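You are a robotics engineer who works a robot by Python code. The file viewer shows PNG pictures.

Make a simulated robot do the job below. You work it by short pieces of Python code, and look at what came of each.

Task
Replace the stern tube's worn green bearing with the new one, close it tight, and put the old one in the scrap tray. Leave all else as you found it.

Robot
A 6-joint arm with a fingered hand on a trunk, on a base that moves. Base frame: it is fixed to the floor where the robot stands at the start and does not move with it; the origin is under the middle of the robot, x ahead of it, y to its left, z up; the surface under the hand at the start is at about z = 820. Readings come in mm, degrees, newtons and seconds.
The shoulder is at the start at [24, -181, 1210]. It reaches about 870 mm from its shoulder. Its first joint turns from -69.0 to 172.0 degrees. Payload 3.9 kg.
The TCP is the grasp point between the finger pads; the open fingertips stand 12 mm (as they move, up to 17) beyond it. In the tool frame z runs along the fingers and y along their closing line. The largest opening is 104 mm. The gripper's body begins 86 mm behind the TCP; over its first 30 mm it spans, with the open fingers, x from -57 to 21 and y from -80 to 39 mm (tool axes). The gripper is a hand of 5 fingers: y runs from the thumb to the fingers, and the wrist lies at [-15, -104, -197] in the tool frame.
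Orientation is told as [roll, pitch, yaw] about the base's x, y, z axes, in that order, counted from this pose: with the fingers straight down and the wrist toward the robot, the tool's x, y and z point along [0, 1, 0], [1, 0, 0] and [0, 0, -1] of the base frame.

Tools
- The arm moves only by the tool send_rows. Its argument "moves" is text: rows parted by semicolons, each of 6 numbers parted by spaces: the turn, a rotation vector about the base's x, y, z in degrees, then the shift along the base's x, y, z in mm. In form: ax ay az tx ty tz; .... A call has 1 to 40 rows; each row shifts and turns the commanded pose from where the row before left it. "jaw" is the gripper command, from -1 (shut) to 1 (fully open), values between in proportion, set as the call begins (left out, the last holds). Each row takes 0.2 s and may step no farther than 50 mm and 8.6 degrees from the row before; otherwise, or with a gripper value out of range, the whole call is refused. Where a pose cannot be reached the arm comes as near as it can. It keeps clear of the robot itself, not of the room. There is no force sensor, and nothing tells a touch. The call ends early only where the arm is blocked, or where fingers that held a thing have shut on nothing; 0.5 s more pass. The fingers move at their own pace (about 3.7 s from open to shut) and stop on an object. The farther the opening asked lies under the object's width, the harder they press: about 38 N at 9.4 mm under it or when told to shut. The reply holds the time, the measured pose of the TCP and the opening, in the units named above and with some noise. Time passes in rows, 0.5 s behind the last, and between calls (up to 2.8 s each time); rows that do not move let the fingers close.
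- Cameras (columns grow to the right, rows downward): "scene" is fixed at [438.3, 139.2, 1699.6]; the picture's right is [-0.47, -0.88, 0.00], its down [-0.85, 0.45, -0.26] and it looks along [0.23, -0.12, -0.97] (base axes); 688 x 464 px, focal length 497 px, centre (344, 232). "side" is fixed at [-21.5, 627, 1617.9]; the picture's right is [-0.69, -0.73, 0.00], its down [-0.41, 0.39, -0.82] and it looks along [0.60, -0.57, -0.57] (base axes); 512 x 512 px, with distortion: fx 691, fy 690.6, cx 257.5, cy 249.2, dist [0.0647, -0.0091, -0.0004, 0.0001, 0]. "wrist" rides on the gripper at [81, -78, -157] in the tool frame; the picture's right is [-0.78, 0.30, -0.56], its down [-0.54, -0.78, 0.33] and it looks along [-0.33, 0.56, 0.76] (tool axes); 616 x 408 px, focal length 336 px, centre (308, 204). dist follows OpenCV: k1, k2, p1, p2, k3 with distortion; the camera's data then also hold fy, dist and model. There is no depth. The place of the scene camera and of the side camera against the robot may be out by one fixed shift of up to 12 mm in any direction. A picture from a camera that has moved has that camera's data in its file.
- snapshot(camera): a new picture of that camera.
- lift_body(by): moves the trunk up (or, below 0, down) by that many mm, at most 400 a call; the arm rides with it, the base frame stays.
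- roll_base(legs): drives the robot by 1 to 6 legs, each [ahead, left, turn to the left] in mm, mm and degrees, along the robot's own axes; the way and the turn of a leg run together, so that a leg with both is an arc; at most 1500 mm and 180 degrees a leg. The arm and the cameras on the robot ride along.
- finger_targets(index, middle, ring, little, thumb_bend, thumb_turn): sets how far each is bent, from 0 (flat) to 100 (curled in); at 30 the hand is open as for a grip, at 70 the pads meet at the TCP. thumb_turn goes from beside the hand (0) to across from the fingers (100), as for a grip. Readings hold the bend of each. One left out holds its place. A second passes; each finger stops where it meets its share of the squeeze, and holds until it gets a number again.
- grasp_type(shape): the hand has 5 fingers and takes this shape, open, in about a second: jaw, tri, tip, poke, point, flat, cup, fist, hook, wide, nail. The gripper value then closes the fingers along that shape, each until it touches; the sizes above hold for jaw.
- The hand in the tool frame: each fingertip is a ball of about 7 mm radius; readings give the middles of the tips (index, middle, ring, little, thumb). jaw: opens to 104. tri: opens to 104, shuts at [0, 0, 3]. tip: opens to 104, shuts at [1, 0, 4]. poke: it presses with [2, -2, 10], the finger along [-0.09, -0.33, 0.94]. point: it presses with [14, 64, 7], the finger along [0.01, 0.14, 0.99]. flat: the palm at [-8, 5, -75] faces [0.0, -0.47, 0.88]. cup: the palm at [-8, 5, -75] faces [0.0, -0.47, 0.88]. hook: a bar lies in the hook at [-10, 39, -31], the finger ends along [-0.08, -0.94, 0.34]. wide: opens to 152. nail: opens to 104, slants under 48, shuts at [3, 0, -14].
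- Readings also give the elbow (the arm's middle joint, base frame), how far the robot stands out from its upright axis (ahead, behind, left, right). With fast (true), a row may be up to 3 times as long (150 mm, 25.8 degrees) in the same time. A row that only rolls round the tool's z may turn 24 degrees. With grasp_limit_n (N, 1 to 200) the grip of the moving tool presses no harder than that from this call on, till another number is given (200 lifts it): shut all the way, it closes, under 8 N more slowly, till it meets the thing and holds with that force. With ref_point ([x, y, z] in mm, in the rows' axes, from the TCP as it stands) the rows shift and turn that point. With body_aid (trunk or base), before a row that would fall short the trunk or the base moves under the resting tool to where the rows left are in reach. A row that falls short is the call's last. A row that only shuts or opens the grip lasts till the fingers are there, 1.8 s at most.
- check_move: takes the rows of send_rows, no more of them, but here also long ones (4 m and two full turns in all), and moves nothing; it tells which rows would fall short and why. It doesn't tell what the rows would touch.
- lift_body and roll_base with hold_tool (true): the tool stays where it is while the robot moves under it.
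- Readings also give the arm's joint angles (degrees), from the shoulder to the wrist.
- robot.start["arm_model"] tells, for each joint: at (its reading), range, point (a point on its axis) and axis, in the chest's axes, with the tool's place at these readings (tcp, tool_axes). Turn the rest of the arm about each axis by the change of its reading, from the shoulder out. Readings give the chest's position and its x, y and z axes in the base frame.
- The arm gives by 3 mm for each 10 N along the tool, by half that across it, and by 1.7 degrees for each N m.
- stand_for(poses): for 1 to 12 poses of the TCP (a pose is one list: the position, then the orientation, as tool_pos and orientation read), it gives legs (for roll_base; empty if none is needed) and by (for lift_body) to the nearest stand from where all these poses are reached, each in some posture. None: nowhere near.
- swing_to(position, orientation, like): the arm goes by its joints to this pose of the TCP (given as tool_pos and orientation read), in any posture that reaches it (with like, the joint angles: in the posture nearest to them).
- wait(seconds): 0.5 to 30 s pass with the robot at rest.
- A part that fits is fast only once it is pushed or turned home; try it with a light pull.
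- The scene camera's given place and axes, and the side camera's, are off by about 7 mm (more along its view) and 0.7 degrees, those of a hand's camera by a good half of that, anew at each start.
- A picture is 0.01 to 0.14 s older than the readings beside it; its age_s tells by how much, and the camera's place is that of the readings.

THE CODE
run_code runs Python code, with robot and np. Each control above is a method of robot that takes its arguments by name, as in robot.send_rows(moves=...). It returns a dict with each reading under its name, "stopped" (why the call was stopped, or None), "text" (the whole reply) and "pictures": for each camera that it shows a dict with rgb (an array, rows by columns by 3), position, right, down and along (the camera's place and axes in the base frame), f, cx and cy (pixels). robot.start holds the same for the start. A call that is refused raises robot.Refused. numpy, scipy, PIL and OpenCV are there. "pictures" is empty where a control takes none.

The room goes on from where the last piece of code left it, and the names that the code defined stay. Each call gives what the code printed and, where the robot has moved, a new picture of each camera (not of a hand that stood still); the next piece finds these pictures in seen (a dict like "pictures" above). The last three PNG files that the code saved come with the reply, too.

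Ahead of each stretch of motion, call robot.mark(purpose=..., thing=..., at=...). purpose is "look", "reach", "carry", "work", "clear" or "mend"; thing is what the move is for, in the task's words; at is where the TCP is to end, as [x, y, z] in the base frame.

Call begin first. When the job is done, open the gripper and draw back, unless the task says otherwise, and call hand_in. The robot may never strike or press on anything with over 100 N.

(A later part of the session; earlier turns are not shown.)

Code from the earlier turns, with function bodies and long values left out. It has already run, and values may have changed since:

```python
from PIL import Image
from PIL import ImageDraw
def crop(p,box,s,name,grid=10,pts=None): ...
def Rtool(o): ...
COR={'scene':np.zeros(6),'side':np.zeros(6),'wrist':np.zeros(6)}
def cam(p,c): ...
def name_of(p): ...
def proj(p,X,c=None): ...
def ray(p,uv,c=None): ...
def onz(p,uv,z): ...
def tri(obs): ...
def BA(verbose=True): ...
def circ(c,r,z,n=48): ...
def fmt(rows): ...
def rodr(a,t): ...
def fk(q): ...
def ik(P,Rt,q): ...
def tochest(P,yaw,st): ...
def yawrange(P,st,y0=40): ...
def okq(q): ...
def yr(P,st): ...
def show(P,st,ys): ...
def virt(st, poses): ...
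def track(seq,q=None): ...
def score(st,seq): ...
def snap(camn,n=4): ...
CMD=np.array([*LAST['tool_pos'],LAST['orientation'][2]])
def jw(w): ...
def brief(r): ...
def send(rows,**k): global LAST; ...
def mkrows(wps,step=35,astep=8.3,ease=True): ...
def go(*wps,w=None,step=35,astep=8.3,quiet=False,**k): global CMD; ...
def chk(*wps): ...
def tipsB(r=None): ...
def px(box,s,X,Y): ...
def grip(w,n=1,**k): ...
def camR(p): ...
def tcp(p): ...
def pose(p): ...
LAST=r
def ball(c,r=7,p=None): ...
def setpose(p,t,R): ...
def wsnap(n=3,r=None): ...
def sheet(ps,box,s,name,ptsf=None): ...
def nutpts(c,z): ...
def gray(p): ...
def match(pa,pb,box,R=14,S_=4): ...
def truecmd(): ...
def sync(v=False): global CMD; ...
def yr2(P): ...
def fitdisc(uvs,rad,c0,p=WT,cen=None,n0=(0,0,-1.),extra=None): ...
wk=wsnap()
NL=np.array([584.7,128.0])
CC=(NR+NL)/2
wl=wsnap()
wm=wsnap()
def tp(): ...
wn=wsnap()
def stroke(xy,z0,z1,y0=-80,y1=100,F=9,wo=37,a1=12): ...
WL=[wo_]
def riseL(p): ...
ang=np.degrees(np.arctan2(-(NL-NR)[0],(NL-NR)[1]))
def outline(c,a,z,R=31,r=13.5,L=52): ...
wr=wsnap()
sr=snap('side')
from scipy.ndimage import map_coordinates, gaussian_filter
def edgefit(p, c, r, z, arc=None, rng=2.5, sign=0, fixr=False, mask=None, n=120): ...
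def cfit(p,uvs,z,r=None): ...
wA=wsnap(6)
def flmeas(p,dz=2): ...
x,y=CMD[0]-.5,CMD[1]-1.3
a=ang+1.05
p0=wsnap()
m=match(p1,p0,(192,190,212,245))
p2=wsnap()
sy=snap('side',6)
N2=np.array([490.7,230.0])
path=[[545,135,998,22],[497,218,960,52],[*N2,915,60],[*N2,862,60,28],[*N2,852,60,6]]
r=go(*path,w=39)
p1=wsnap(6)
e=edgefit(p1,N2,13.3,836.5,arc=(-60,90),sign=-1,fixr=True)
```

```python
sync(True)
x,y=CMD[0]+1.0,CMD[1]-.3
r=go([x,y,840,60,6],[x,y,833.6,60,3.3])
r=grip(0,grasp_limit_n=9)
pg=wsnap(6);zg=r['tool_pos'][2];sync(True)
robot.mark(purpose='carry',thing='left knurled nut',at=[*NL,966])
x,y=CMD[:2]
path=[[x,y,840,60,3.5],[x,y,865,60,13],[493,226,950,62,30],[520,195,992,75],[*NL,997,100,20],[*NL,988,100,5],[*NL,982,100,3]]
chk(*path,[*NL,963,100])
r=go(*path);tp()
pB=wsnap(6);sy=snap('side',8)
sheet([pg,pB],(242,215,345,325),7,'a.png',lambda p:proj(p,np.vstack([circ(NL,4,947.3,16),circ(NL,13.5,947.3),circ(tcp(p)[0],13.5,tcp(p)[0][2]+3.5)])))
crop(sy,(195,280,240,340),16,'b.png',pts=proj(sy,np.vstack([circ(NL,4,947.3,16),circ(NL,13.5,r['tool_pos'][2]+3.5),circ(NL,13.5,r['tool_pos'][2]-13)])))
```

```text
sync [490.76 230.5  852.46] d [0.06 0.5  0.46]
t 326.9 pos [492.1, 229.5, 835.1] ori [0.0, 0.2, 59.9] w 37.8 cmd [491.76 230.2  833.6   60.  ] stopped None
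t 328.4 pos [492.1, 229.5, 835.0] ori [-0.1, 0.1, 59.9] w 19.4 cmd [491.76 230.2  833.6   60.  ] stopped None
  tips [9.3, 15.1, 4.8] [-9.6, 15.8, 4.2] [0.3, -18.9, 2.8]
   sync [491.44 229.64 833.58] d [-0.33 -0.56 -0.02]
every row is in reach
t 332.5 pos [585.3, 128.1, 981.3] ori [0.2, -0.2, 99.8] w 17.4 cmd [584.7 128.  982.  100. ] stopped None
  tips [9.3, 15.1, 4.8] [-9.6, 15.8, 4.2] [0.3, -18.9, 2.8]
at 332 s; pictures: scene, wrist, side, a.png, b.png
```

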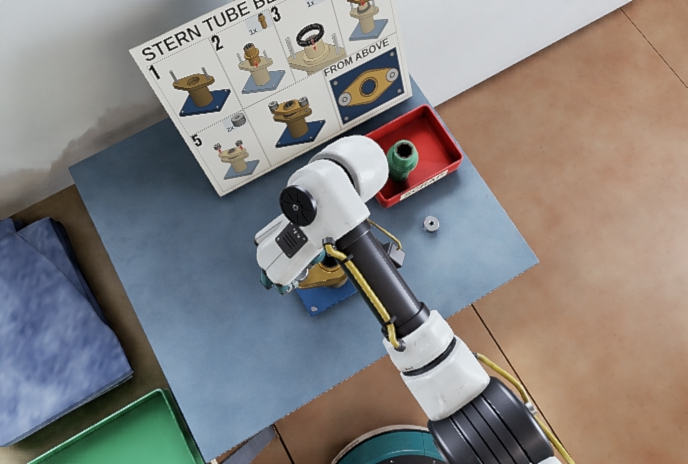

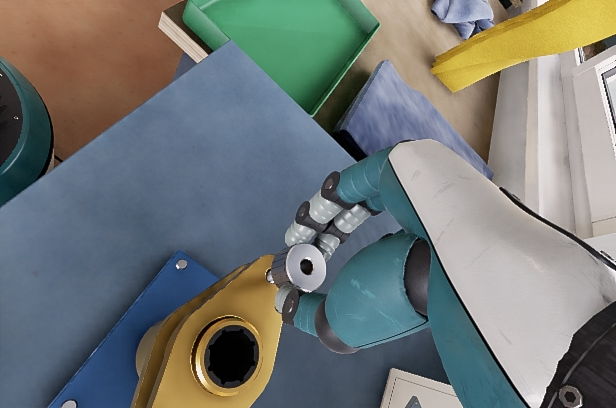

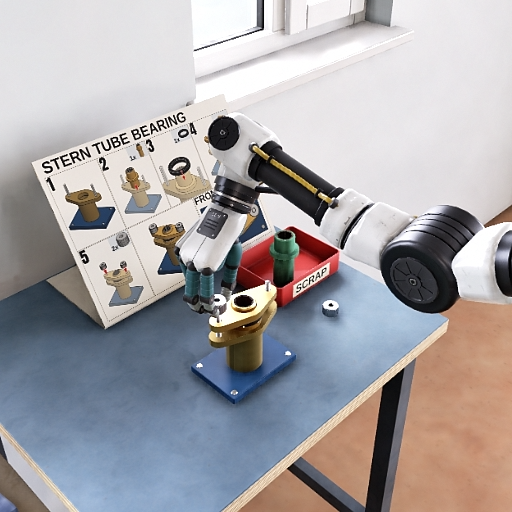

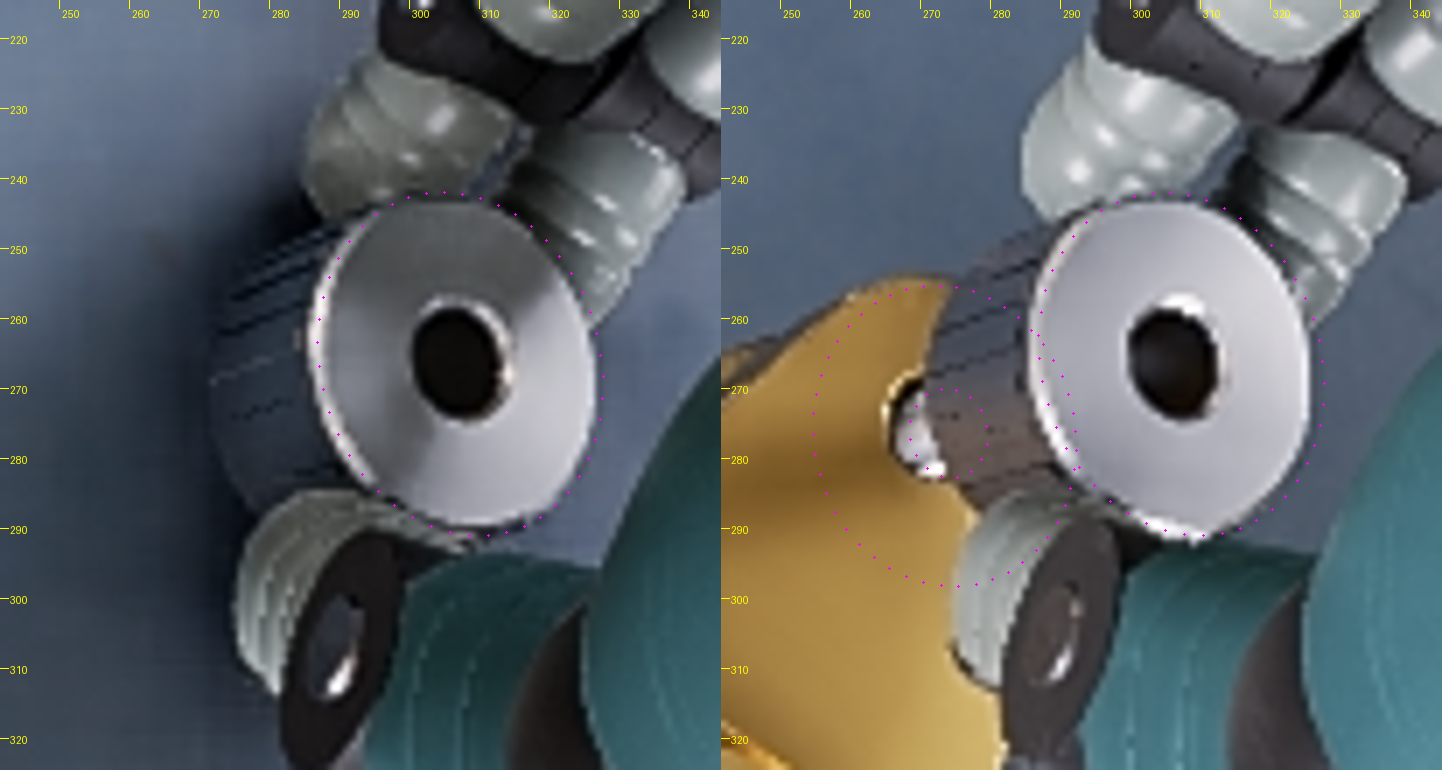

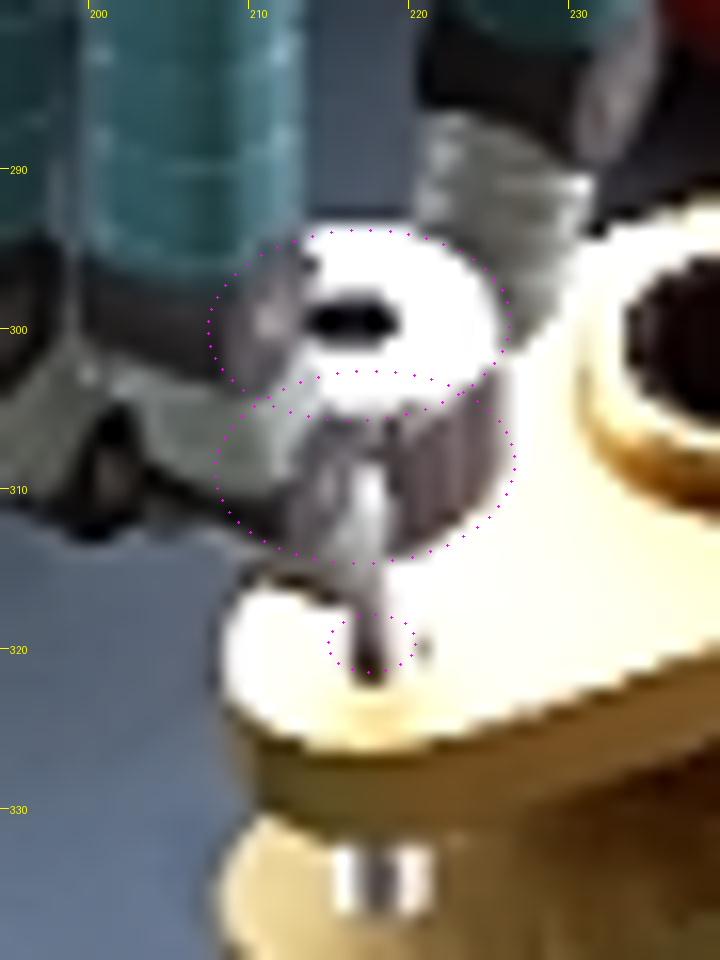

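```python
def nutc(p,dz):
    T=tcp(p)[0]
    yaw=pose(p)[5]
    return edgefit(p,T[:2],4.25,T[2]+dz-.5,sign=1,rng=2.2)[0],edgefit(p,T[:2],13.4,T[2]+dz-15.5,arc=(yaw+75,yaw+140),sign=1,fixr=True)[0]
print('on table',nutc(pg,2.5),tcp(pg)[0])
print('hover',nutc(pB,2.2),tcp(pB)[0])
for z in (946,947.3):
    print(z,'flange hole',edgefit(pB,NL,4.5,z,arc=(130,290),sign=1,fixr=True,rng=2),'end',edgefit(pB,NL,13.5,z,arc=(110,160),sign=-1,fixr=True))
print('bore',edgefit(pB,CC,15,951.7,sign=1,rng=2))
for p,z in zip(WL[:6],965.6+.63*np.arange(6)): print('ref',edgefit(p,NL,4.25,z-.5,sign=1,rng=2.2)[0][:2]-edgefit(p,CC,15,951.7,sign=1,rng=1.8)[0][:2])
```

```text
on table (array([492.28, 229.7 ,   4.24]), array([490.33, 228.36,  13.4 ])) [492.1  229.68 834.88]
hover (array([585.5, 128.2,   4.2]), array([584.84, 127.75,  13.4 ])) [585.63 128.13 981.34]
946 flange hole (array([576.03, 123.76,   4.5 ]), 1.38, 103) end (array([582.96, 127.76,  13.5 ]), 0.07, 120)
947.3 flange hole (array([575.05, 130.29,   4.5 ]), 0.8, 81) end (array([582.71, 127.19,  13.5 ]), 0.06, 120)
bore (array([585.98,  75.99,  15.38]), 0.03, 119)
ref [-1.72 51.41]
ref [-1.82 51.29]
ref [-2.04 51.33]
ref [-1.58 52.17]
ref [-1.9 51.1]
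ref [-1.88 51.29]
at 332 s; pictures: none, as the robot has not moved
```

```python
sync(True)
x,y=CMD[0]-1.2,CMD[1]-.7
r=go([x,y,979.5,100]);p0=wsnap()
print('rel',nutc(p0,2.2)[0][:2]-edgefit(p0,CC,15,951.7,sign=1,rng=2)[0][:2])
r=go([x,y,971,100],step=1.5);tp();p1=wsnap()
m=match(pB,p1,(288,245,324,280));print(m)
if r['tool_pos'][2]<973 and np.linalg.norm(m[0])<2:
    r=go([x,y,966,100],step=1.5);tp()
p2=wsnap();print(match(pB,p2,(288,245,324,280)))
sheet([p0,p1,p2],(252,225,345,315),5.4,'a.png',nutpts(NL,970))
```

```text
sync [584.6  128.09 981.93] d [-0.1   0.09 -0.07]
t 333.1 pos [583.5, 128.3, 979.1] ori [0.3, -0.2, 99.8] w 17.4 cmd [583.4  127.39 979.5  100.  ] stopped None
rel [-2.28 51.76]
t 334.6 pos [584.4, 127.3, 972.1] ori [0.3, -0.2, 99.8] w 17.4 cmd [583.4  127.39 971.   100.  ] stopped None
  tips [9.3, 15.1, 4.8] [-9.6, 15.8, 4.2] [0.3, -18.9, 2.8]
(array([0., 0.]), 0.99)
t 335.6 pos [583.3, 128.2, 966.0] ori [0.3, -0.2, 99.8] w 17.4 cmd [583.4  127.39 966.   100.  ] stopped None
  tips [9.3, 15.1, 4.8] [-9.6, 15.8, 4.2] [-1.2, -19.1, 3.1]
(array([ 0.75, -0.25]), 0.96)
at 336 s; pictures: scene, wrist, side, a.png
```

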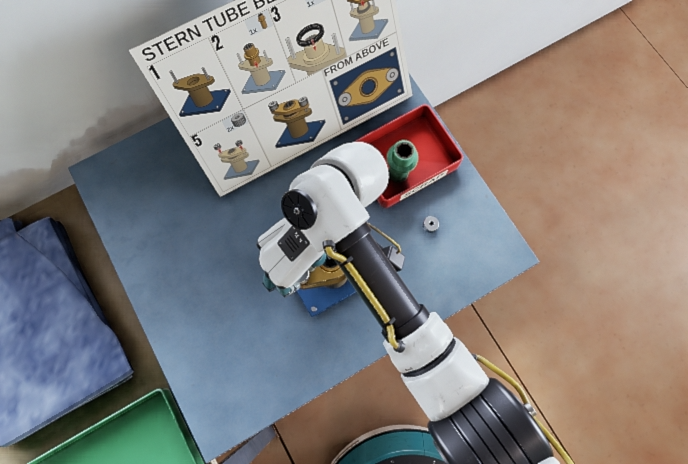

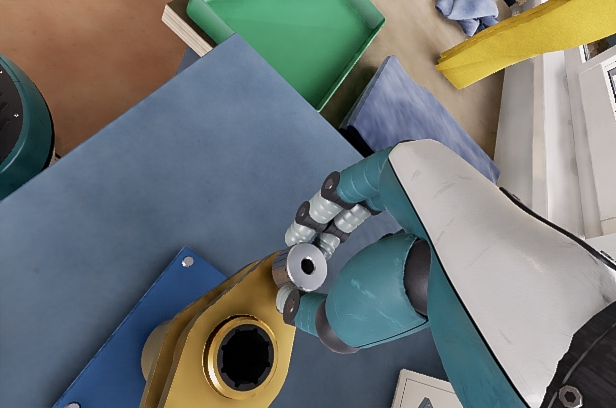

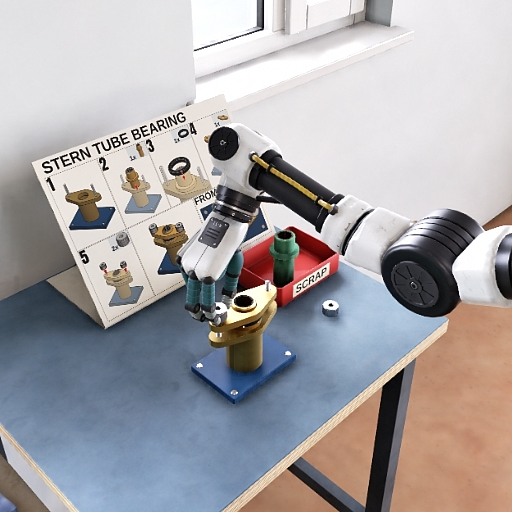

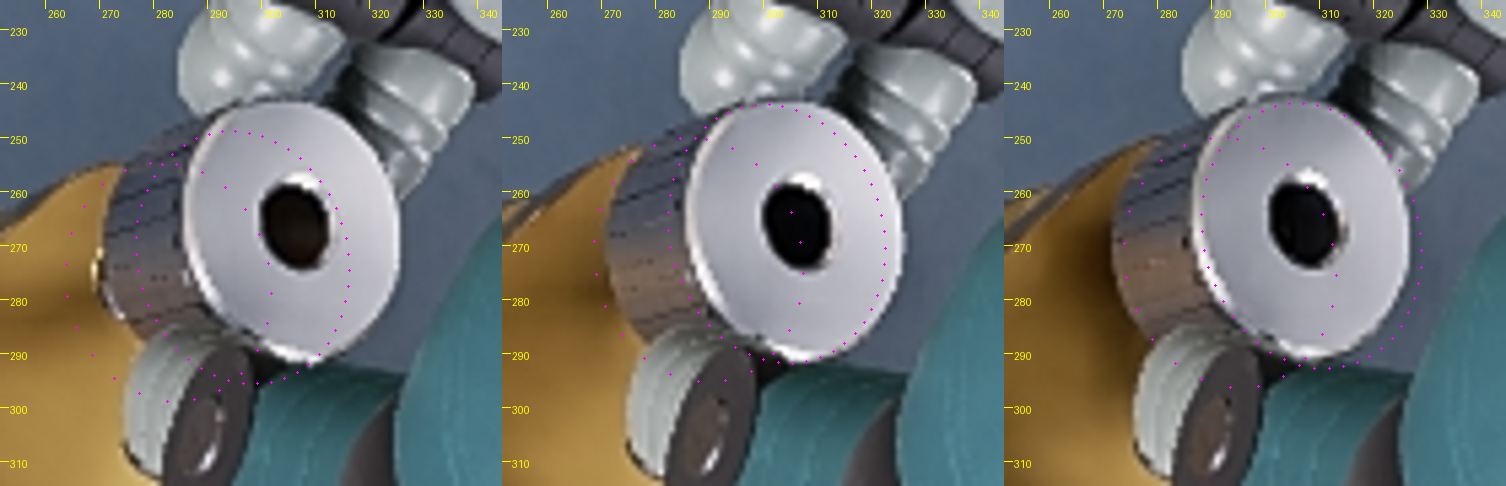

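```python
def nutz(p,N,rel,zg):
    c=edgefit(p,CC,15,951.7,sign=1,rng=1.8)[0][:2]
    h=edgefit(p,N,4.25,zg-.5,sign=1,rng=2.2)[0][:2]
    h=edgefit(p,h,4.25,zg-.5,sign=1,rng=1.)[0][:2]
    t,_=cam(p,COR['wrist']);g=(t[:2]-h)/(t[2]-zg)
    e=c+rel-h;dz=e@g/(g@g);return round(zg+dz,2),round(float(np.linalg.norm(e-dz*g)),2)
relL=np.array([-1.85,51.3])
print([nutz(p,NL,relL,z) for p,z in zip(WL[:9],[965.6,966.2,966.9,967.5,968.1,968.7,969,969,969.6])])
print('now',nutz(p2,NL,relL,969))
robot.mark(purpose='work',thing='left knurled nut: screw on and tighten',at=[*NL,963.5])
sync()
r=go([*NL,965.3,92],[*NL,964.3,-80],astep=8.3);tp()
assert r['grip_width']>16 and abs(r['fingertips'][4][0])<4
def rewind(N,z0,F=9):
    grip(37);sync()
    d=np.array([*N,z0])-CMD[:3]
    go([*N,z0,100],astep=18 if np.linalg.norm(d)<4 else 8.3)
    p=wsnap()
    r=grip(0,grasp_limit_n=F);assert r['grip_width']>16
    sync();return p
p=rewind(NL,964.5);print('z',nutz(p,NL,relL,968.5));WT_=[p]
sheet([p2,p],(252,225,345,315),6,'a.png',nutpts(NL,968.5))
```

```text
[(np.float64(965.82), 0.04), (np.float64(966.23), 0.02), (np.float64(966.74), 0.16), (np.float64(968.68), 0.29), (np.float64(967.86), 0.08), (np.float64(968.7), 0.02), (np.float64(968.82), 0.13), (np.float64(969.16), 0.1), (np.float64(969.78), 0.13)]
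now (np.float64(970.08), 0.16)
t 340.5 pos [583.6, 127.8, 965.5] ori [0.3, -0.5, -80.2] w 18.5 cmd [584.7 128.  964.3 -80. ] stopped None
  tips [9.6, 16.2, 3.7] [-9.6, 15.8, 4.2] [-0.2, -18.7, 3.0]
t 341.8 pos [583.5, 128.4, 965.5] ori [0.1, -0.1, -80.1] w 38.5 cmd [584.7 128.  964.3 -80. ] stopped None
  tips [8.4, 26.1, 4.4] [-9.2, 25.4, 4.2] [0.3, -27.2, 3.4]
t 344.6 pos [585.0, 127.2, 964.1] ori [0.1, -0.3, 99.8] w 38.5 cmd [584.7 128.  964.5 100. ] stopped None
t 346.4 pos [585.5, 127.1, 963.9] ori [0.2, -0.1, 99.6] w 20.4 cmd [584.7 128.  964.5 100. ] stopped None
  tips [7.2, 17.1, 4.3] [-8.1, 15.8, 4.1] [0.0, -18.1, 2.9]
z (np.float64(969.29), 0.03)
at 346 s; pictures: scene, wrist, side, a.png
```

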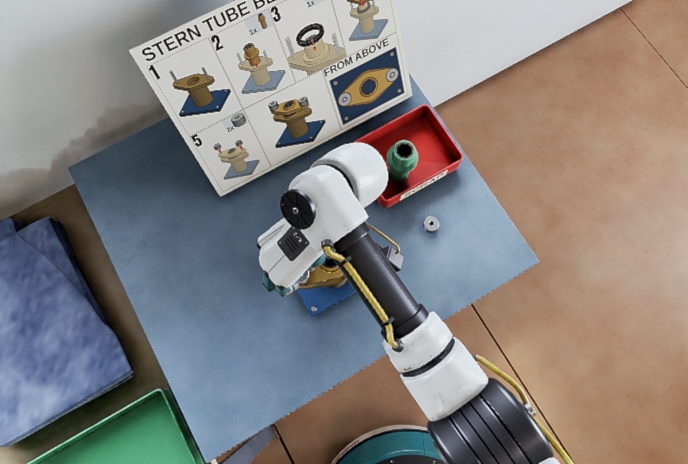

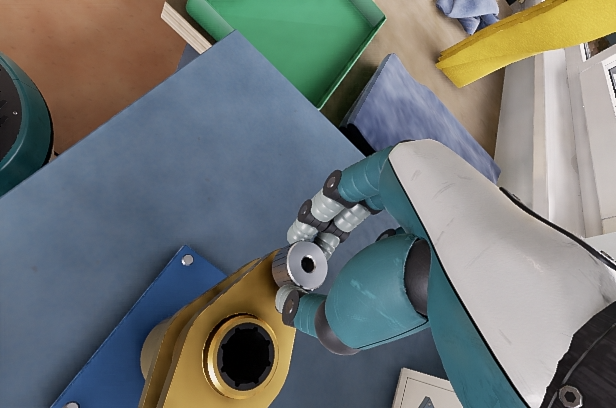

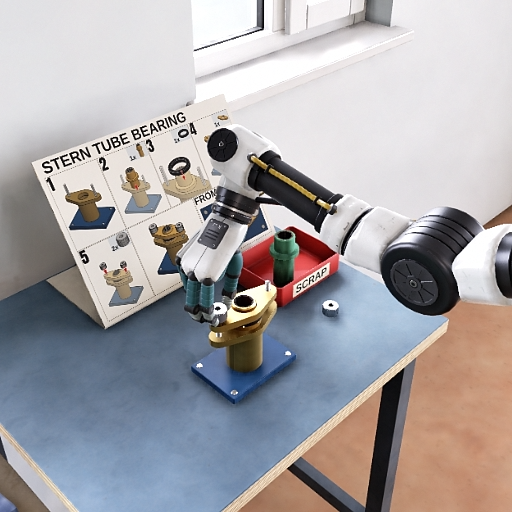

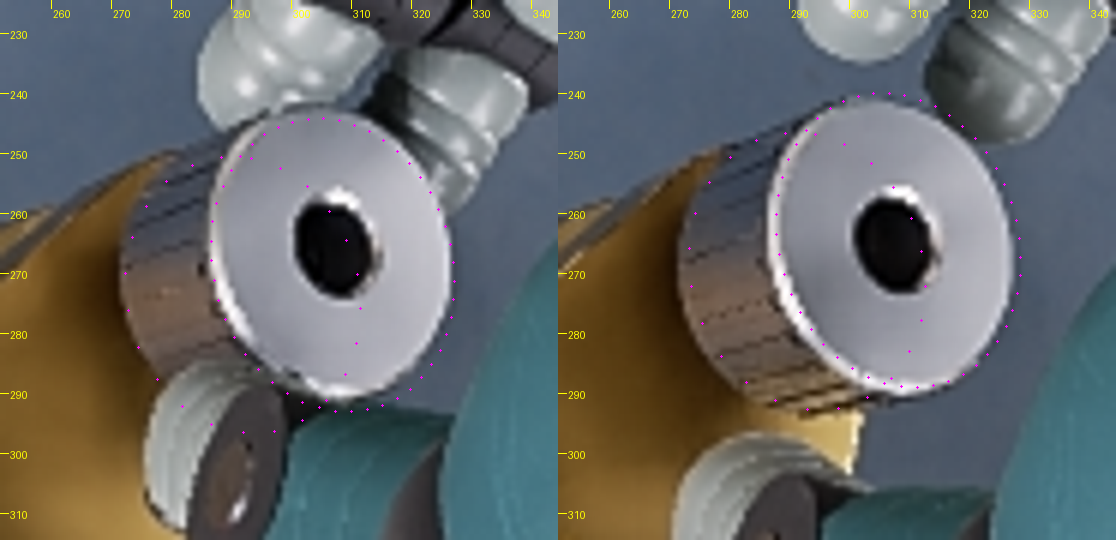

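```python
zt=969.3
for k in range(6):
    z1=max(963.3,zt-5.2)
    r=go([*NL,z1,-80],astep=12);tp()
    assert r['grip_width']>16 and abs(r['fingertips'][4][0])<4
    zt-=.625
    p=rewind(NL,max(963.7,zt-4.5));WT_.append(p)
    z,e=nutz(p,NL,relL,zt);print('=== z',z,e,'expected',zt)
    if z>zt+1.2 or z<966.2: break
sheet(WT_[-3:],(252,225,345,315),5.4,'a.png',nutpts(NL,zt))
```

```text
t 349.9 pos [584.6, 127.1, 963.6] ori [0.2, -0.3, -80.1] w 19.0 cmd [584.7 128.  964.1 -80. ] stopped None
  tips [8.6, 17.4, 3.9] [-8.5, 16.2, 4.2] [-0.9, -18.4, 3.5]
t 351.3 pos [585.1, 127.0, 963.9] ori [0.1, -0.1, -80.0] w 36.6 cmd [584.7 128.  964.1 -80. ] stopped None
  tips [8.8, 26.0, 4.5] [-9.0, 25.8, 4.2] [0.1, -26.1, 3.4]
t 353.9 pos [585.2, 127.6, 964.5] ori [0.2, -0.4, 100.0] w 36.6 cmd [584.7  128.   964.17 100.  ] stopped None
t 355.5 pos [585.4, 127.1, 964.0] ori [0.3, -0.3, 99.9] w 20.9 cmd [584.7  128.   964.17 100.  ] stopped None
  tips [9.4, 17.3, 3.3] [-9.0, 15.0, 4.6] [-0.2, -19.2, 3.4]
=== z 968.77 0.15 expected 968.675
t 358.9 pos [584.3, 127.7, 962.6] ori [0.5, -0.2, -80.2] w 21.2 cmd [584.7  128.   963.47 -80.  ] stopped None
  tips [9.3, 15.9, 4.7] [-9.2, 16.0, 3.9] [0.0, -18.7, 1.4]
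t 360.3 pos [584.6, 127.7, 962.8] ori [0.2, 0.1, -80.0] w 37.4 cmd [584.7  128.   963.47 -80.  ] stopped None
  tips [8.8, 24.9, 4.4] [-8.9, 25.9, 4.7] [0.3, -25.9, 2.6]
t 362.9 pos [586.5, 128.2, 963.6] ori [0.1, -0.2, 100.1] w 37.4 cmd [584.7 128.  963.7 100. ] stopped None
t 364.5 pos [586.5, 128.1, 963.3] ori [0.4, -0.1, 99.8] w 20.1 cmd [584.7 128.  963.7 100. ] stopped None
  tips [8.6, 16.2, 4.2] [-7.3, 15.4, 4.3] [-0.2, -19.8, 3.3]
=== z 968.02 0.29 expected 968.05
t 368.0 pos [584.3, 127.3, 962.4] ori [0.6, 0.0, -80.3] w 19.0 cmd [584.7 128.  963.3 -80. ] stopped None
  tips [8.4, 16.0, 4.3] [-7.3, 15.4, 4.3] [-0.5, -19.7, 2.9]
t 369.3 pos [585.7, 128.3, 961.9] ori [0.5, 0.2, -80.3] w 38.5 cmd [584.7 128.  963.3 -80. ] stopped None
  tips [9.6, 25.2, 4.3] [-8.8, 25.9, 4.5] [-1.0, -26.2, 3.3]
t 372.1 pos [586.4, 127.2, 964.8] ori [0.2, -0.2, 99.9] w 38.2 cmd [584.7 128.  963.7 100. ] stopped None
t 373.9 pos [586.7, 127.2, 964.3] ori [0.2, -0.2, 99.8] w 22.7 cmd [584.7 128.  963.7 100. ] stopped None
  tips [9.1, 18.2, 4.0] [-8.5, 17.8, 3.5] [0.3, -18.5, 2.3]
=== z 967.65 0.21 expected 967.425
t 377.4 pos [584.0, 129.0, 963.3] ori [0.5, -0.4, -80.2] w 20.3 cmd [584.7 128.  963.3 -80. ] stopped None
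  tips [9.2, 16.2, 4.1] [-9.2, 16.6, 3.1] [-1.6, -18.5, 2.7]
t 378.8 pos [584.4, 129.2, 963.7] ori [0.1, -0.1, -80.2] w 38.9 cmd [584.7 128.  963.3 -80. ] stopped None
  tips [9.8, 25.5, 4.3] [-9.5, 26.5, 3.5] [-0.1, -26.9, 3.2]
t 381.4 pos [586.0, 129.3, 963.9] ori [0.3, 0.1, 100.1] w 39.0 cmd [584.7 128.  963.7 100. ] stopped None
t 383.2 pos [585.7, 129.5, 963.6] ori [0.4, 0.1, 99.9] w 21.0 cmd [584.7 128.  963.7 100. ] stopped None
  tips [9.5, 16.0, 4.9] [-9.0, 16.6, 3.3] [0.8, -19.6, 2.9]
=== z 966.98 0.34 expected 966.8
t 386.7 pos [584.6, 126.7, 962.5] ori [0.2, -0.2, -80.0] w 19.8 cmd [584.7 128.  963.3 -80. ] stopped None
  tips [9.5, 16.0, 4.9] [-9.0, 16.6, 3.3] [-0.3, -18.5, 2.7]
t 388.1 pos [584.4, 128.1, 964.0] ori [0.2, -0.1, -80.3] w 35.8 cmd [584.7 128.  963.3 -80. ] stopped None
  tips [9.3, 26.0, 4.5] [-7.8, 25.2, 3.0] [0.4, -27.0, 2.7]
t 390.8 pos [583.3, 127.5, 964.6] ori [0.3, -0.1, 99.8] w 35.7 cmd [584.7 128.  963.7 100. ] stopped None
t 392.3 pos [583.6, 127.8, 964.1] ori [0.4, -0.1, 99.7] w 19.5 cmd [584.7 128.  963.7 100. ] stopped None
  tips [9.3, 15.8, 3.6] [-7.2, 16.6, 4.6] [0.4, -18.1, 2.6]
=== z 966.39 0.16 expected 966.175
t 395.9 pos [584.8, 127.7, 964.3] ori [0.1, 0.2, -80.2] w 19.8 cmd [584.7 128.  963.3 -80. ] stopped None
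  tips [9.7, 15.3, 3.7] [-9.5, 17.1, 4.1] [-0.8, -18.5, 2.8]
t 397.2 pos [585.3, 127.6, 964.1] ori [0.1, 0.2, -80.1] w 37.1 cmd [584.7 128.  963.3 -80. ] stopped None
  tips [8.8, 26.0, 4.0] [-7.5, 25.3, 4.8] [0.7, -27.3, 3.7]
t 399.8 pos [586.1, 127.0, 964.3] ori [0.3, 0.0, 100.0] w 37.1 cmd [584.7 128.  963.7 100. ] stopped None
t 401.4 pos [586.0, 127.3, 964.1] ori [0.5, 0.0, 99.8] w 20.6 cmd [584.7 128.  963.7 100. ] stopped None
  tips [8.5, 17.1, 3.6] [-7.9, 17.4, 3.8] [0.7, -19.1, 2.7]
=== z 965.84 0.38 expected 965.55
at 401 s; pictures: scene, wrist, side, a.png
```

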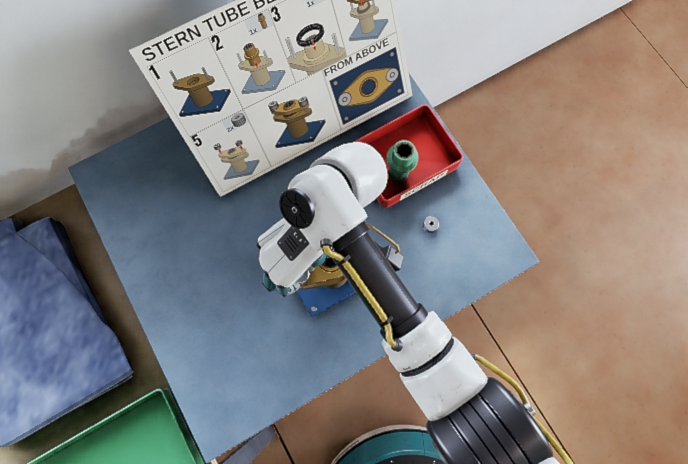

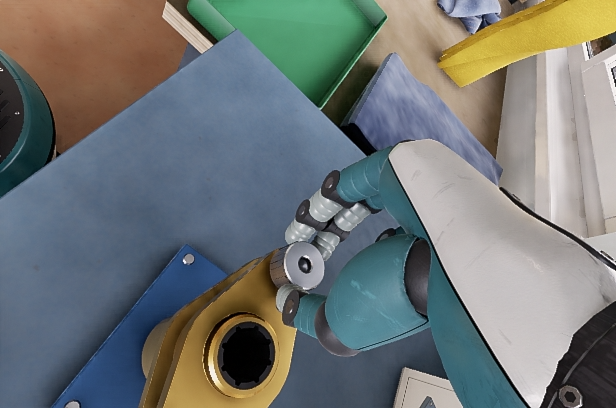

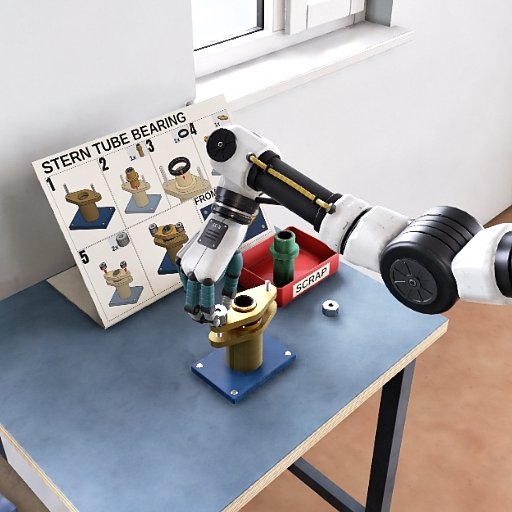

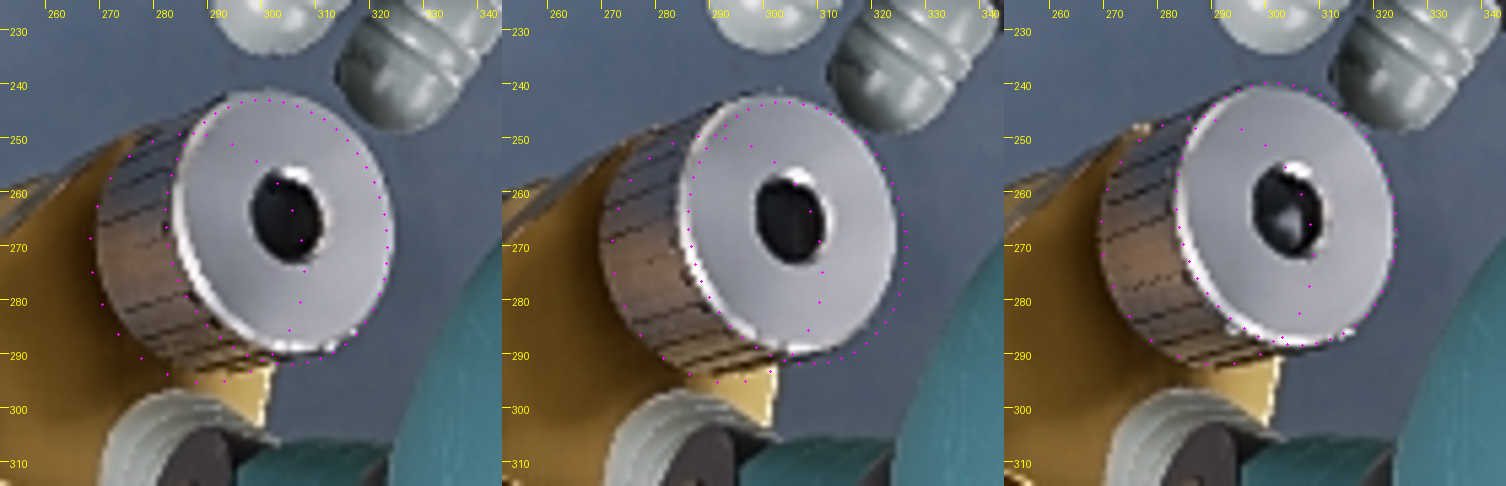

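```python
def turnto(N,z,ys,lim=3.0,ref=None,**k):
    out=[]
    for yv in ys:
        r=go([*N,z,yv],astep=10,quiet=True,**k);p=wsnap();out.append(p)
        m=match(ref,p,(283,288,300,320),R=22) if ref is not None else None
        print(yv,r['tool_pos'],r['orientation'],'w',r['grip_width'],'thumb',r['fingertips'][4],'idx',r['fingertips'][0],m)
        if abs(r['fingertips'][4][0])>lim: break
    return out
ref=wsnap()
o=turnto(NL,963.4,[10,-20,-50,-80],ref=ref)
sheet([ref]+o[-2:],(252,225,345,325),5.4,'a.png')
```

```text
10 [584.3, 127.0, 962.9] [0.3, 0.1, 9.8] w 17.7 thumb [-1.3, -19.6, 3.2] idx [10.5, 16.4, 4.8] (array([ 1., -1.]), 0.55)
-20 [584.2, 127.1, 962.6] [0.3, 0.2, -20.3] w 19.8 thumb [-0.2, -17.5, 3.5] idx [9.3, 16.0, 4.0] (array([0.25, 0.75]), 0.81)
-50 [584.3, 126.8, 963.6] [0.2, 0.1, -50.2] w 18.7 thumb [-1.0, -19.2, 3.5] idx [9.3, 16.0, 4.0] (array([1.25, 0.  ]), 0.65)
-80 [584.4, 126.9, 963.7] [0.1, 0.0, -80.0] w 17.5 thumb [-1.0, -19.2, 3.5] idx [8.2, 16.1, 5.5] (array([1.  , 0.75]), 0.65)
at 407 s; pictures: scene, wrist, side, a.png
```

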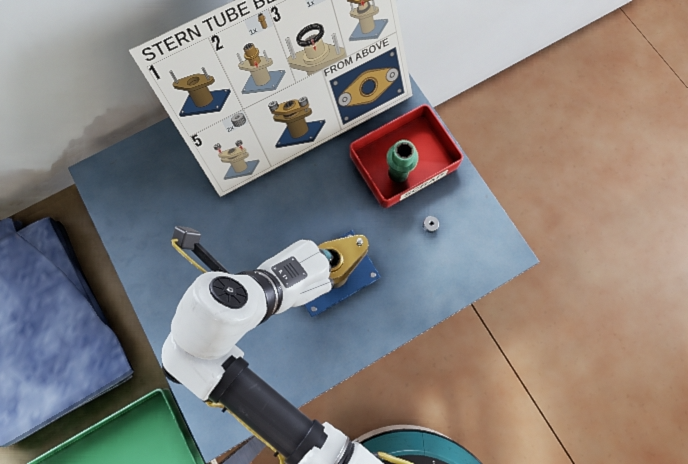

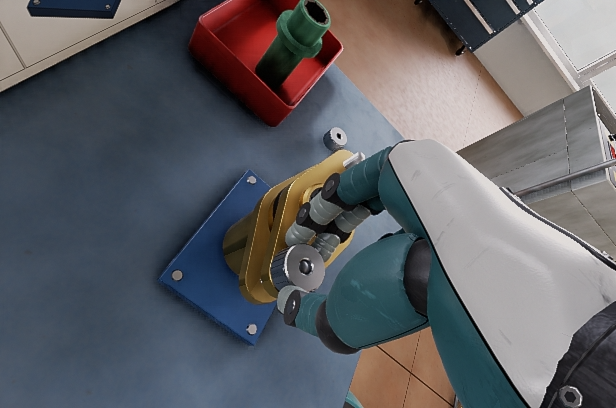

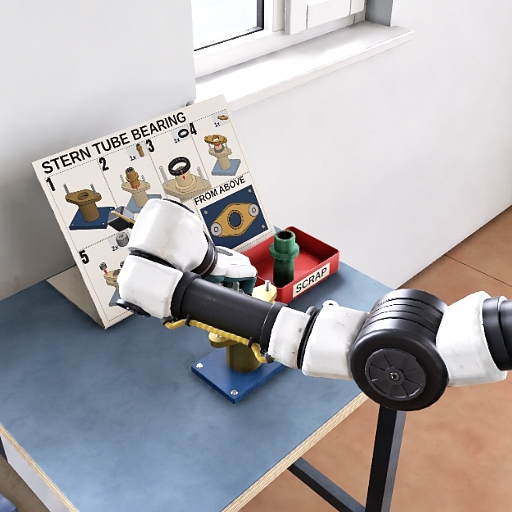

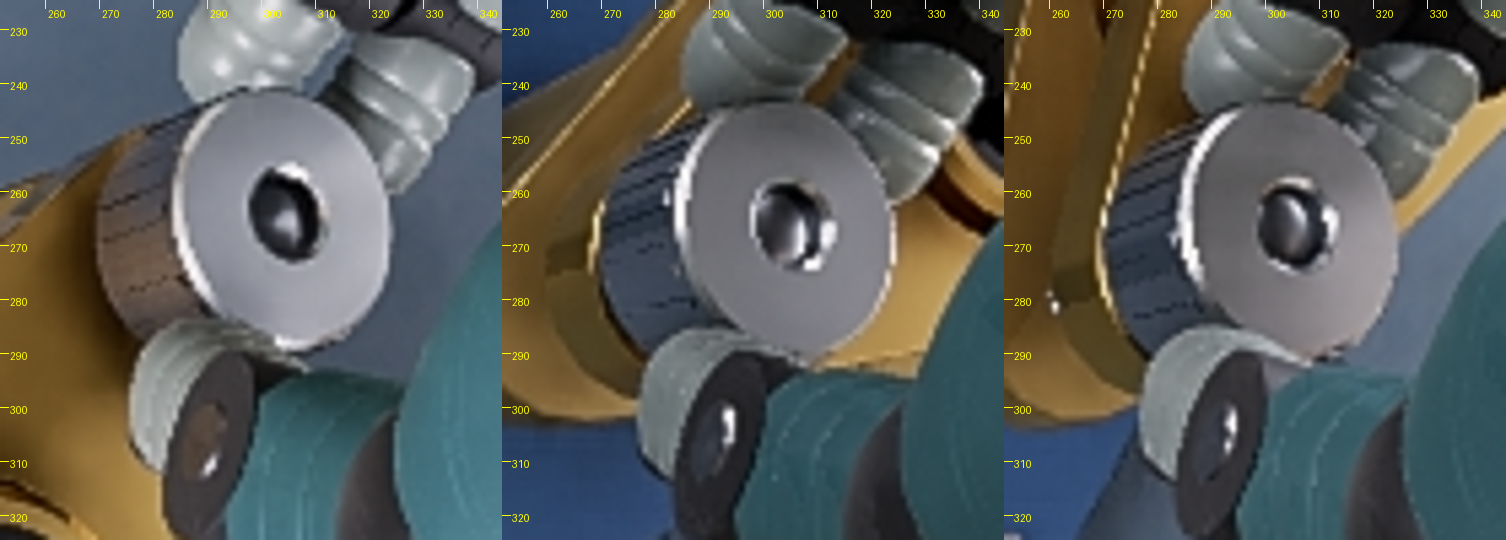

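```python
p=rewind(NL,963.3);print('z',nutz(p,NL,relL,965.2))
ref=wsnap()
o=turnto(NL,963.0,[80,60,40,20,0,-20,-40],ref=ref,lim=2.4)
sheet([ref]+o[-2:],(252,225,345,325),5.4,'a.png')
```

```text
t 408.4 pos [585.4, 128.5, 964.0] ori [0.1, 0.1, -80.0] w 37.2 cmd [584.7 128.  963.4 -80. ] stopped None
  tips [8.7, 25.8, 3.9] [-9.3, 26.2, 4.2] [-0.1, -26.6, 2.5]
t 411.1 pos [584.5, 128.5, 962.4] ori [0.3, -0.1, 99.9] w 37.0 cmd [584.7 128.  963.3 100. ] stopped None
t 412.6 pos [584.8, 128.0, 962.0] ori [0.4, 0.0, 99.8] w 19.9 cmd [584.7 128.  963.3 100. ] stopped None
  tips [9.2, 16.0, 4.0] [-8.8, 16.3, 4.6] [-0.2, -19.5, 3.1]
z (np.float64(964.94), 0.1)
80 [584.2, 128.1, 961.9] [0.3, 0.0, 80.2] w 18.6 thumb [-3.2, -18.9, 3.3] idx [9.1, 15.0, 4.1] (array([3.25, 2.  ]), 0.86)
at 414 s; pictures: scene, wrist, side, a.png
```

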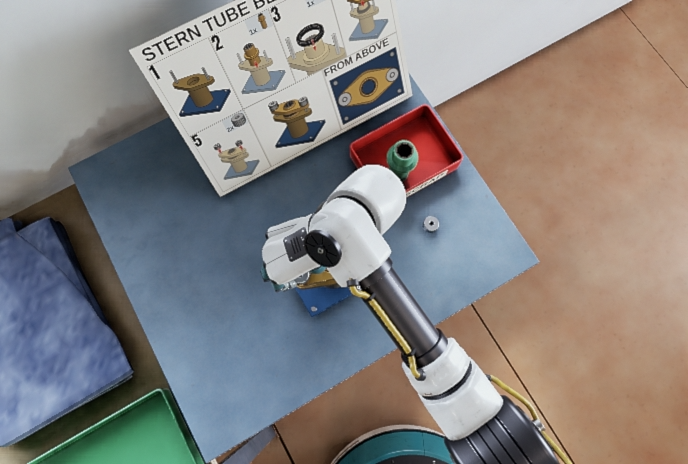

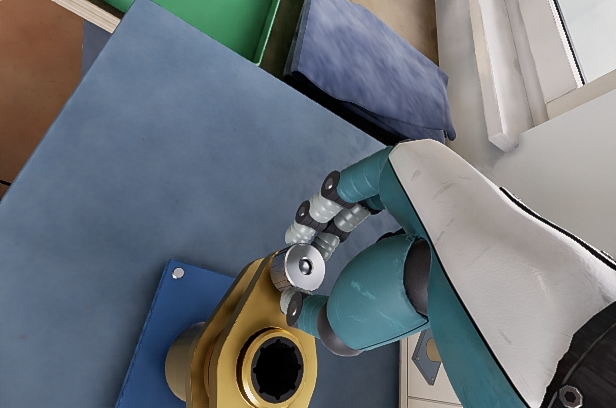

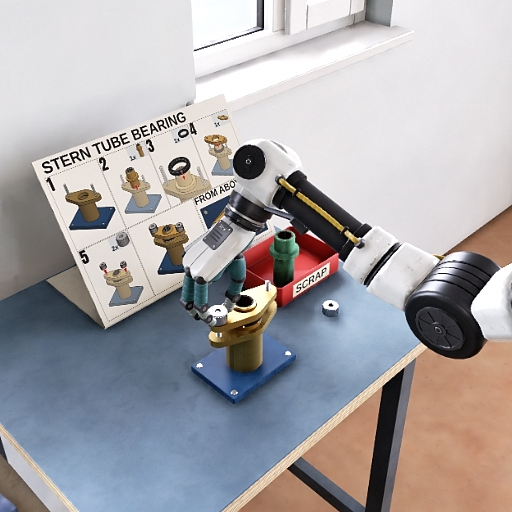

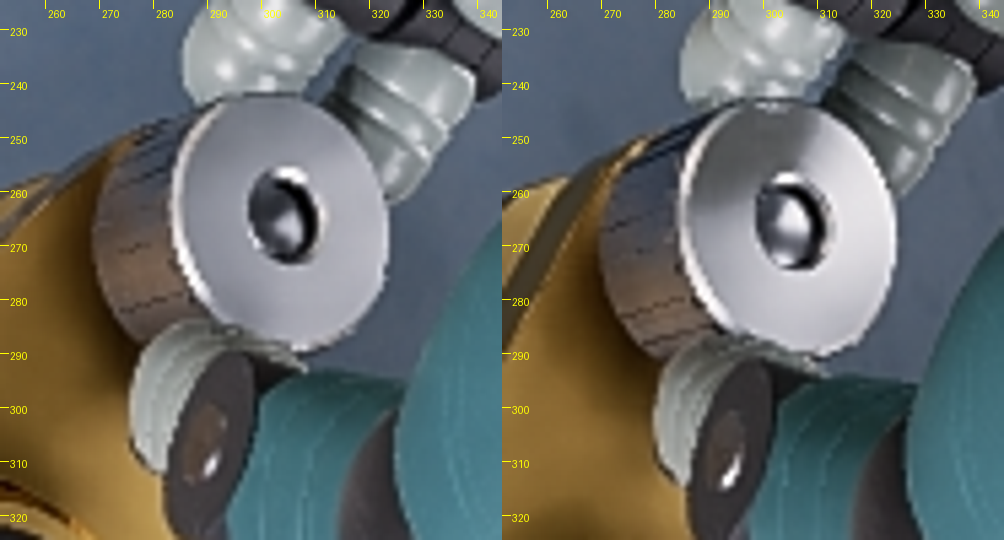

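```python
def knurl(p,N,zt=965.):
    h=edgefit(p,N,13.4,zt-.6,arc=(pose(p)[5]-95,pose(p)[5]+30),fixr=True,rng=2.5)[0][:2]
    t,_=cam(p,COR['wrist']);a0=np.degrees(np.arctan2(*(t[:2]-h)[::-1]))
    A_=np.arange(a0-52,a0+22,.5);Z=np.linspace(zt-13.5,zt-3.5,21)
    G=gray(p);U=[]
    for z in Z:
        uv=proj(p,np.stack([h[0]+13.4*np.cos(np.radians(A_)),h[1]+13.4*np.sin(np.radians(A_)),np.full(len(A_),z)],1))
        U.append(map_coordinates(G,[uv[:,1],uv[:,0]],order=3))
    U=np.array(U);s=np.log(np.median(U,0)+5);s=s-gaussian_filter(s,12);w=np.hanning(len(s))**.5
    Ts=np.arange(10,24,.1);sp=[abs((s*w)@np.exp(2j*np.pi*A_/T)) for T in Ts]
    return A_,s*w,U,Ts[np.argmax(sp)]
def phase(p,N,T=15.):
    A_,s,U,Tb=knurl(p,N);c=-(s@np.exp(2j*np.pi*A_/T));return round(np.angle(c)/2/np.pi*T%T,1),round(abs(c),1),round(Tb,1)
for n,p in dict(wk=wk,wl=wl,wm=wm,wn=wn,ref=ref,o=o[-1]).items(): print(n,pose(p)[5].round(1),phase(p,NL))
ims=[knurl(p,NL)[2] for p in(wk,wl,wm,wn,ref,o[-1])]
Image.fromarray(np.clip(np.vstack([i/i.mean()*120 for i in ims]),0,255).astype(np.uint8)).resize((900,750),Image.BICUBIC).save('a.png')
print(LAST['bend'])
```

```text
wk -80.5 (np.float64(4.1), np.float64(3.3), np.float64(14.5))
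wl -80.3 (np.float64(1.9), np.float64(2.3), np.float64(15.9))
wm -55.6 (np.float64(4.6), np.float64(4.2), np.float64(16.6))
wn -33.2 (np.float64(5.3), np.float64(2.2), np.float64(17.5))
ref 99.7 (np.float64(14.1), np.float64(1.5), np.float64(14.6))
o 80.1 (np.float64(9.1), np.float64(0.9), np.float64(13.7))
[63.0, 63.0, 100.0, 100.0, 62.0, 100.0]
at 414 s; pictures: a.png
```

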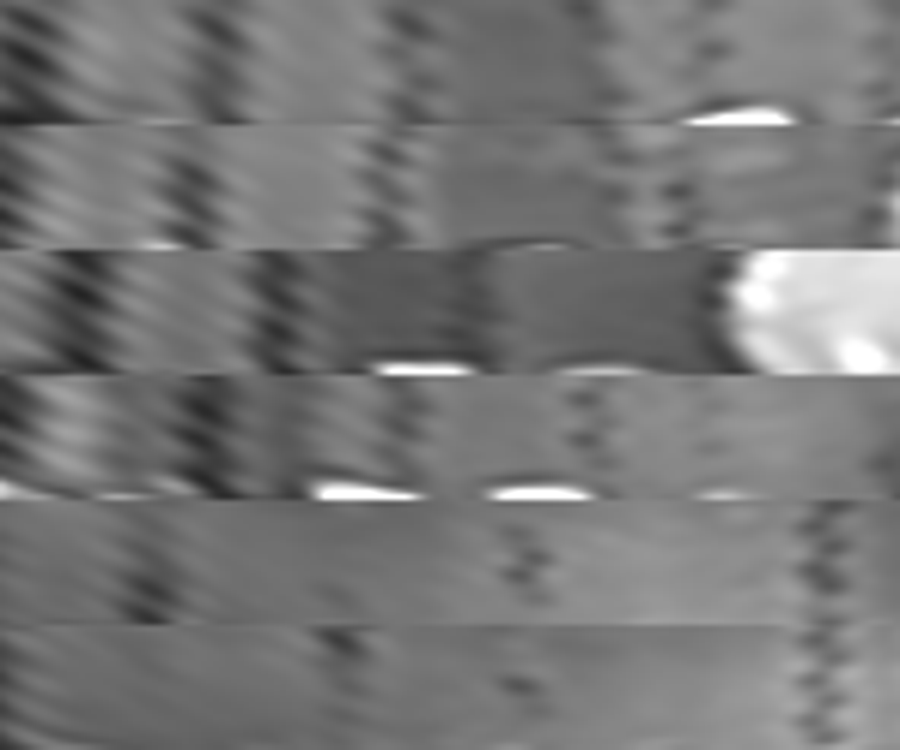

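```python
def strips(ps,N,name='a.png'):
    # knurl lines unrolled against the world angle
    K=[knurl(p,N) for p in ps];lo=min(k[0][0] for k in K)
    K=[(k[0]-360*np.round((k[0][0]-K[0][0][0])/360),k[2]) for k in K]
    lo=min(k[0][0] for k in K);hi=max(k[0][-1] for k in K);g=np.arange(lo,hi,.125);rows=[]
    for A_,U in K:
        V=np.log(U+5);V=V-gaussian_filter(V,(0,14))
        rows+=[np.interp(g,A_,v,left=-1,right=-1) for v in V]+[np.ones(len(g))]
    im=Image.fromarray(np.clip(128+np.array(rows)*500,0,255).astype(np.uint8)).resize((len(g),len(rows)*4),Image.BICUBIC).convert('RGB')
    d=ImageDraw.Draw(im)
    for a in range(int(lo//10+1)*10,int(hi),10): X=(a-lo)*8;d.line([X,0,X,8],fill='red');d.text((X+2,4),str(a),fill='red')
    im.save(name)
TL=[ref,wsnap(10)]
def tstep(N,z,yv,**k):
    r=go([*N,z,yv],astep=5,quiet=True,**k);p=wsnap(10)
    print(yv,r['tool_pos'],r['orientation'],'w',r['grip_width'],'thumb',r['fingertips'][4],'idx',r['fingertips'][0],r['fingertips'][1],r['bend']);return p
TL.append(tstep(NL,963,74,w=0,grasp_limit_n=15))
if abs(LAST['fingertips'][4][0])<7: TL.append(tstep(NL,963,67))
strips(TL,NL)
sheet(TL[-3:],(252,225,345,325),5.4,'b.png')
```

```text
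74 [585.4, 128.2, 962.1] [0.5, 0.0, 74.3] w 17.4 thumb [-2.8, -17.9, 2.5] idx [9.1, 15.0, 4.1] [-9.4, 15.4, 3.6] [63.0, 64.0, 100.0, 100.0, 62.0, 100.0]
67 [585.4, 128.0, 962.1] [0.1, 0.1, 67.3] w 16.8 thumb [-2.8, -17.9, 2.5] idx [9.4, 14.4, 4.6] [-9.0, 14.6, 4.2] [64.0, 64.0, 100.0, 100.0, 62.0, 100.0]
at 415 s; pictures: scene, wrist, side, a.png, b.png
```

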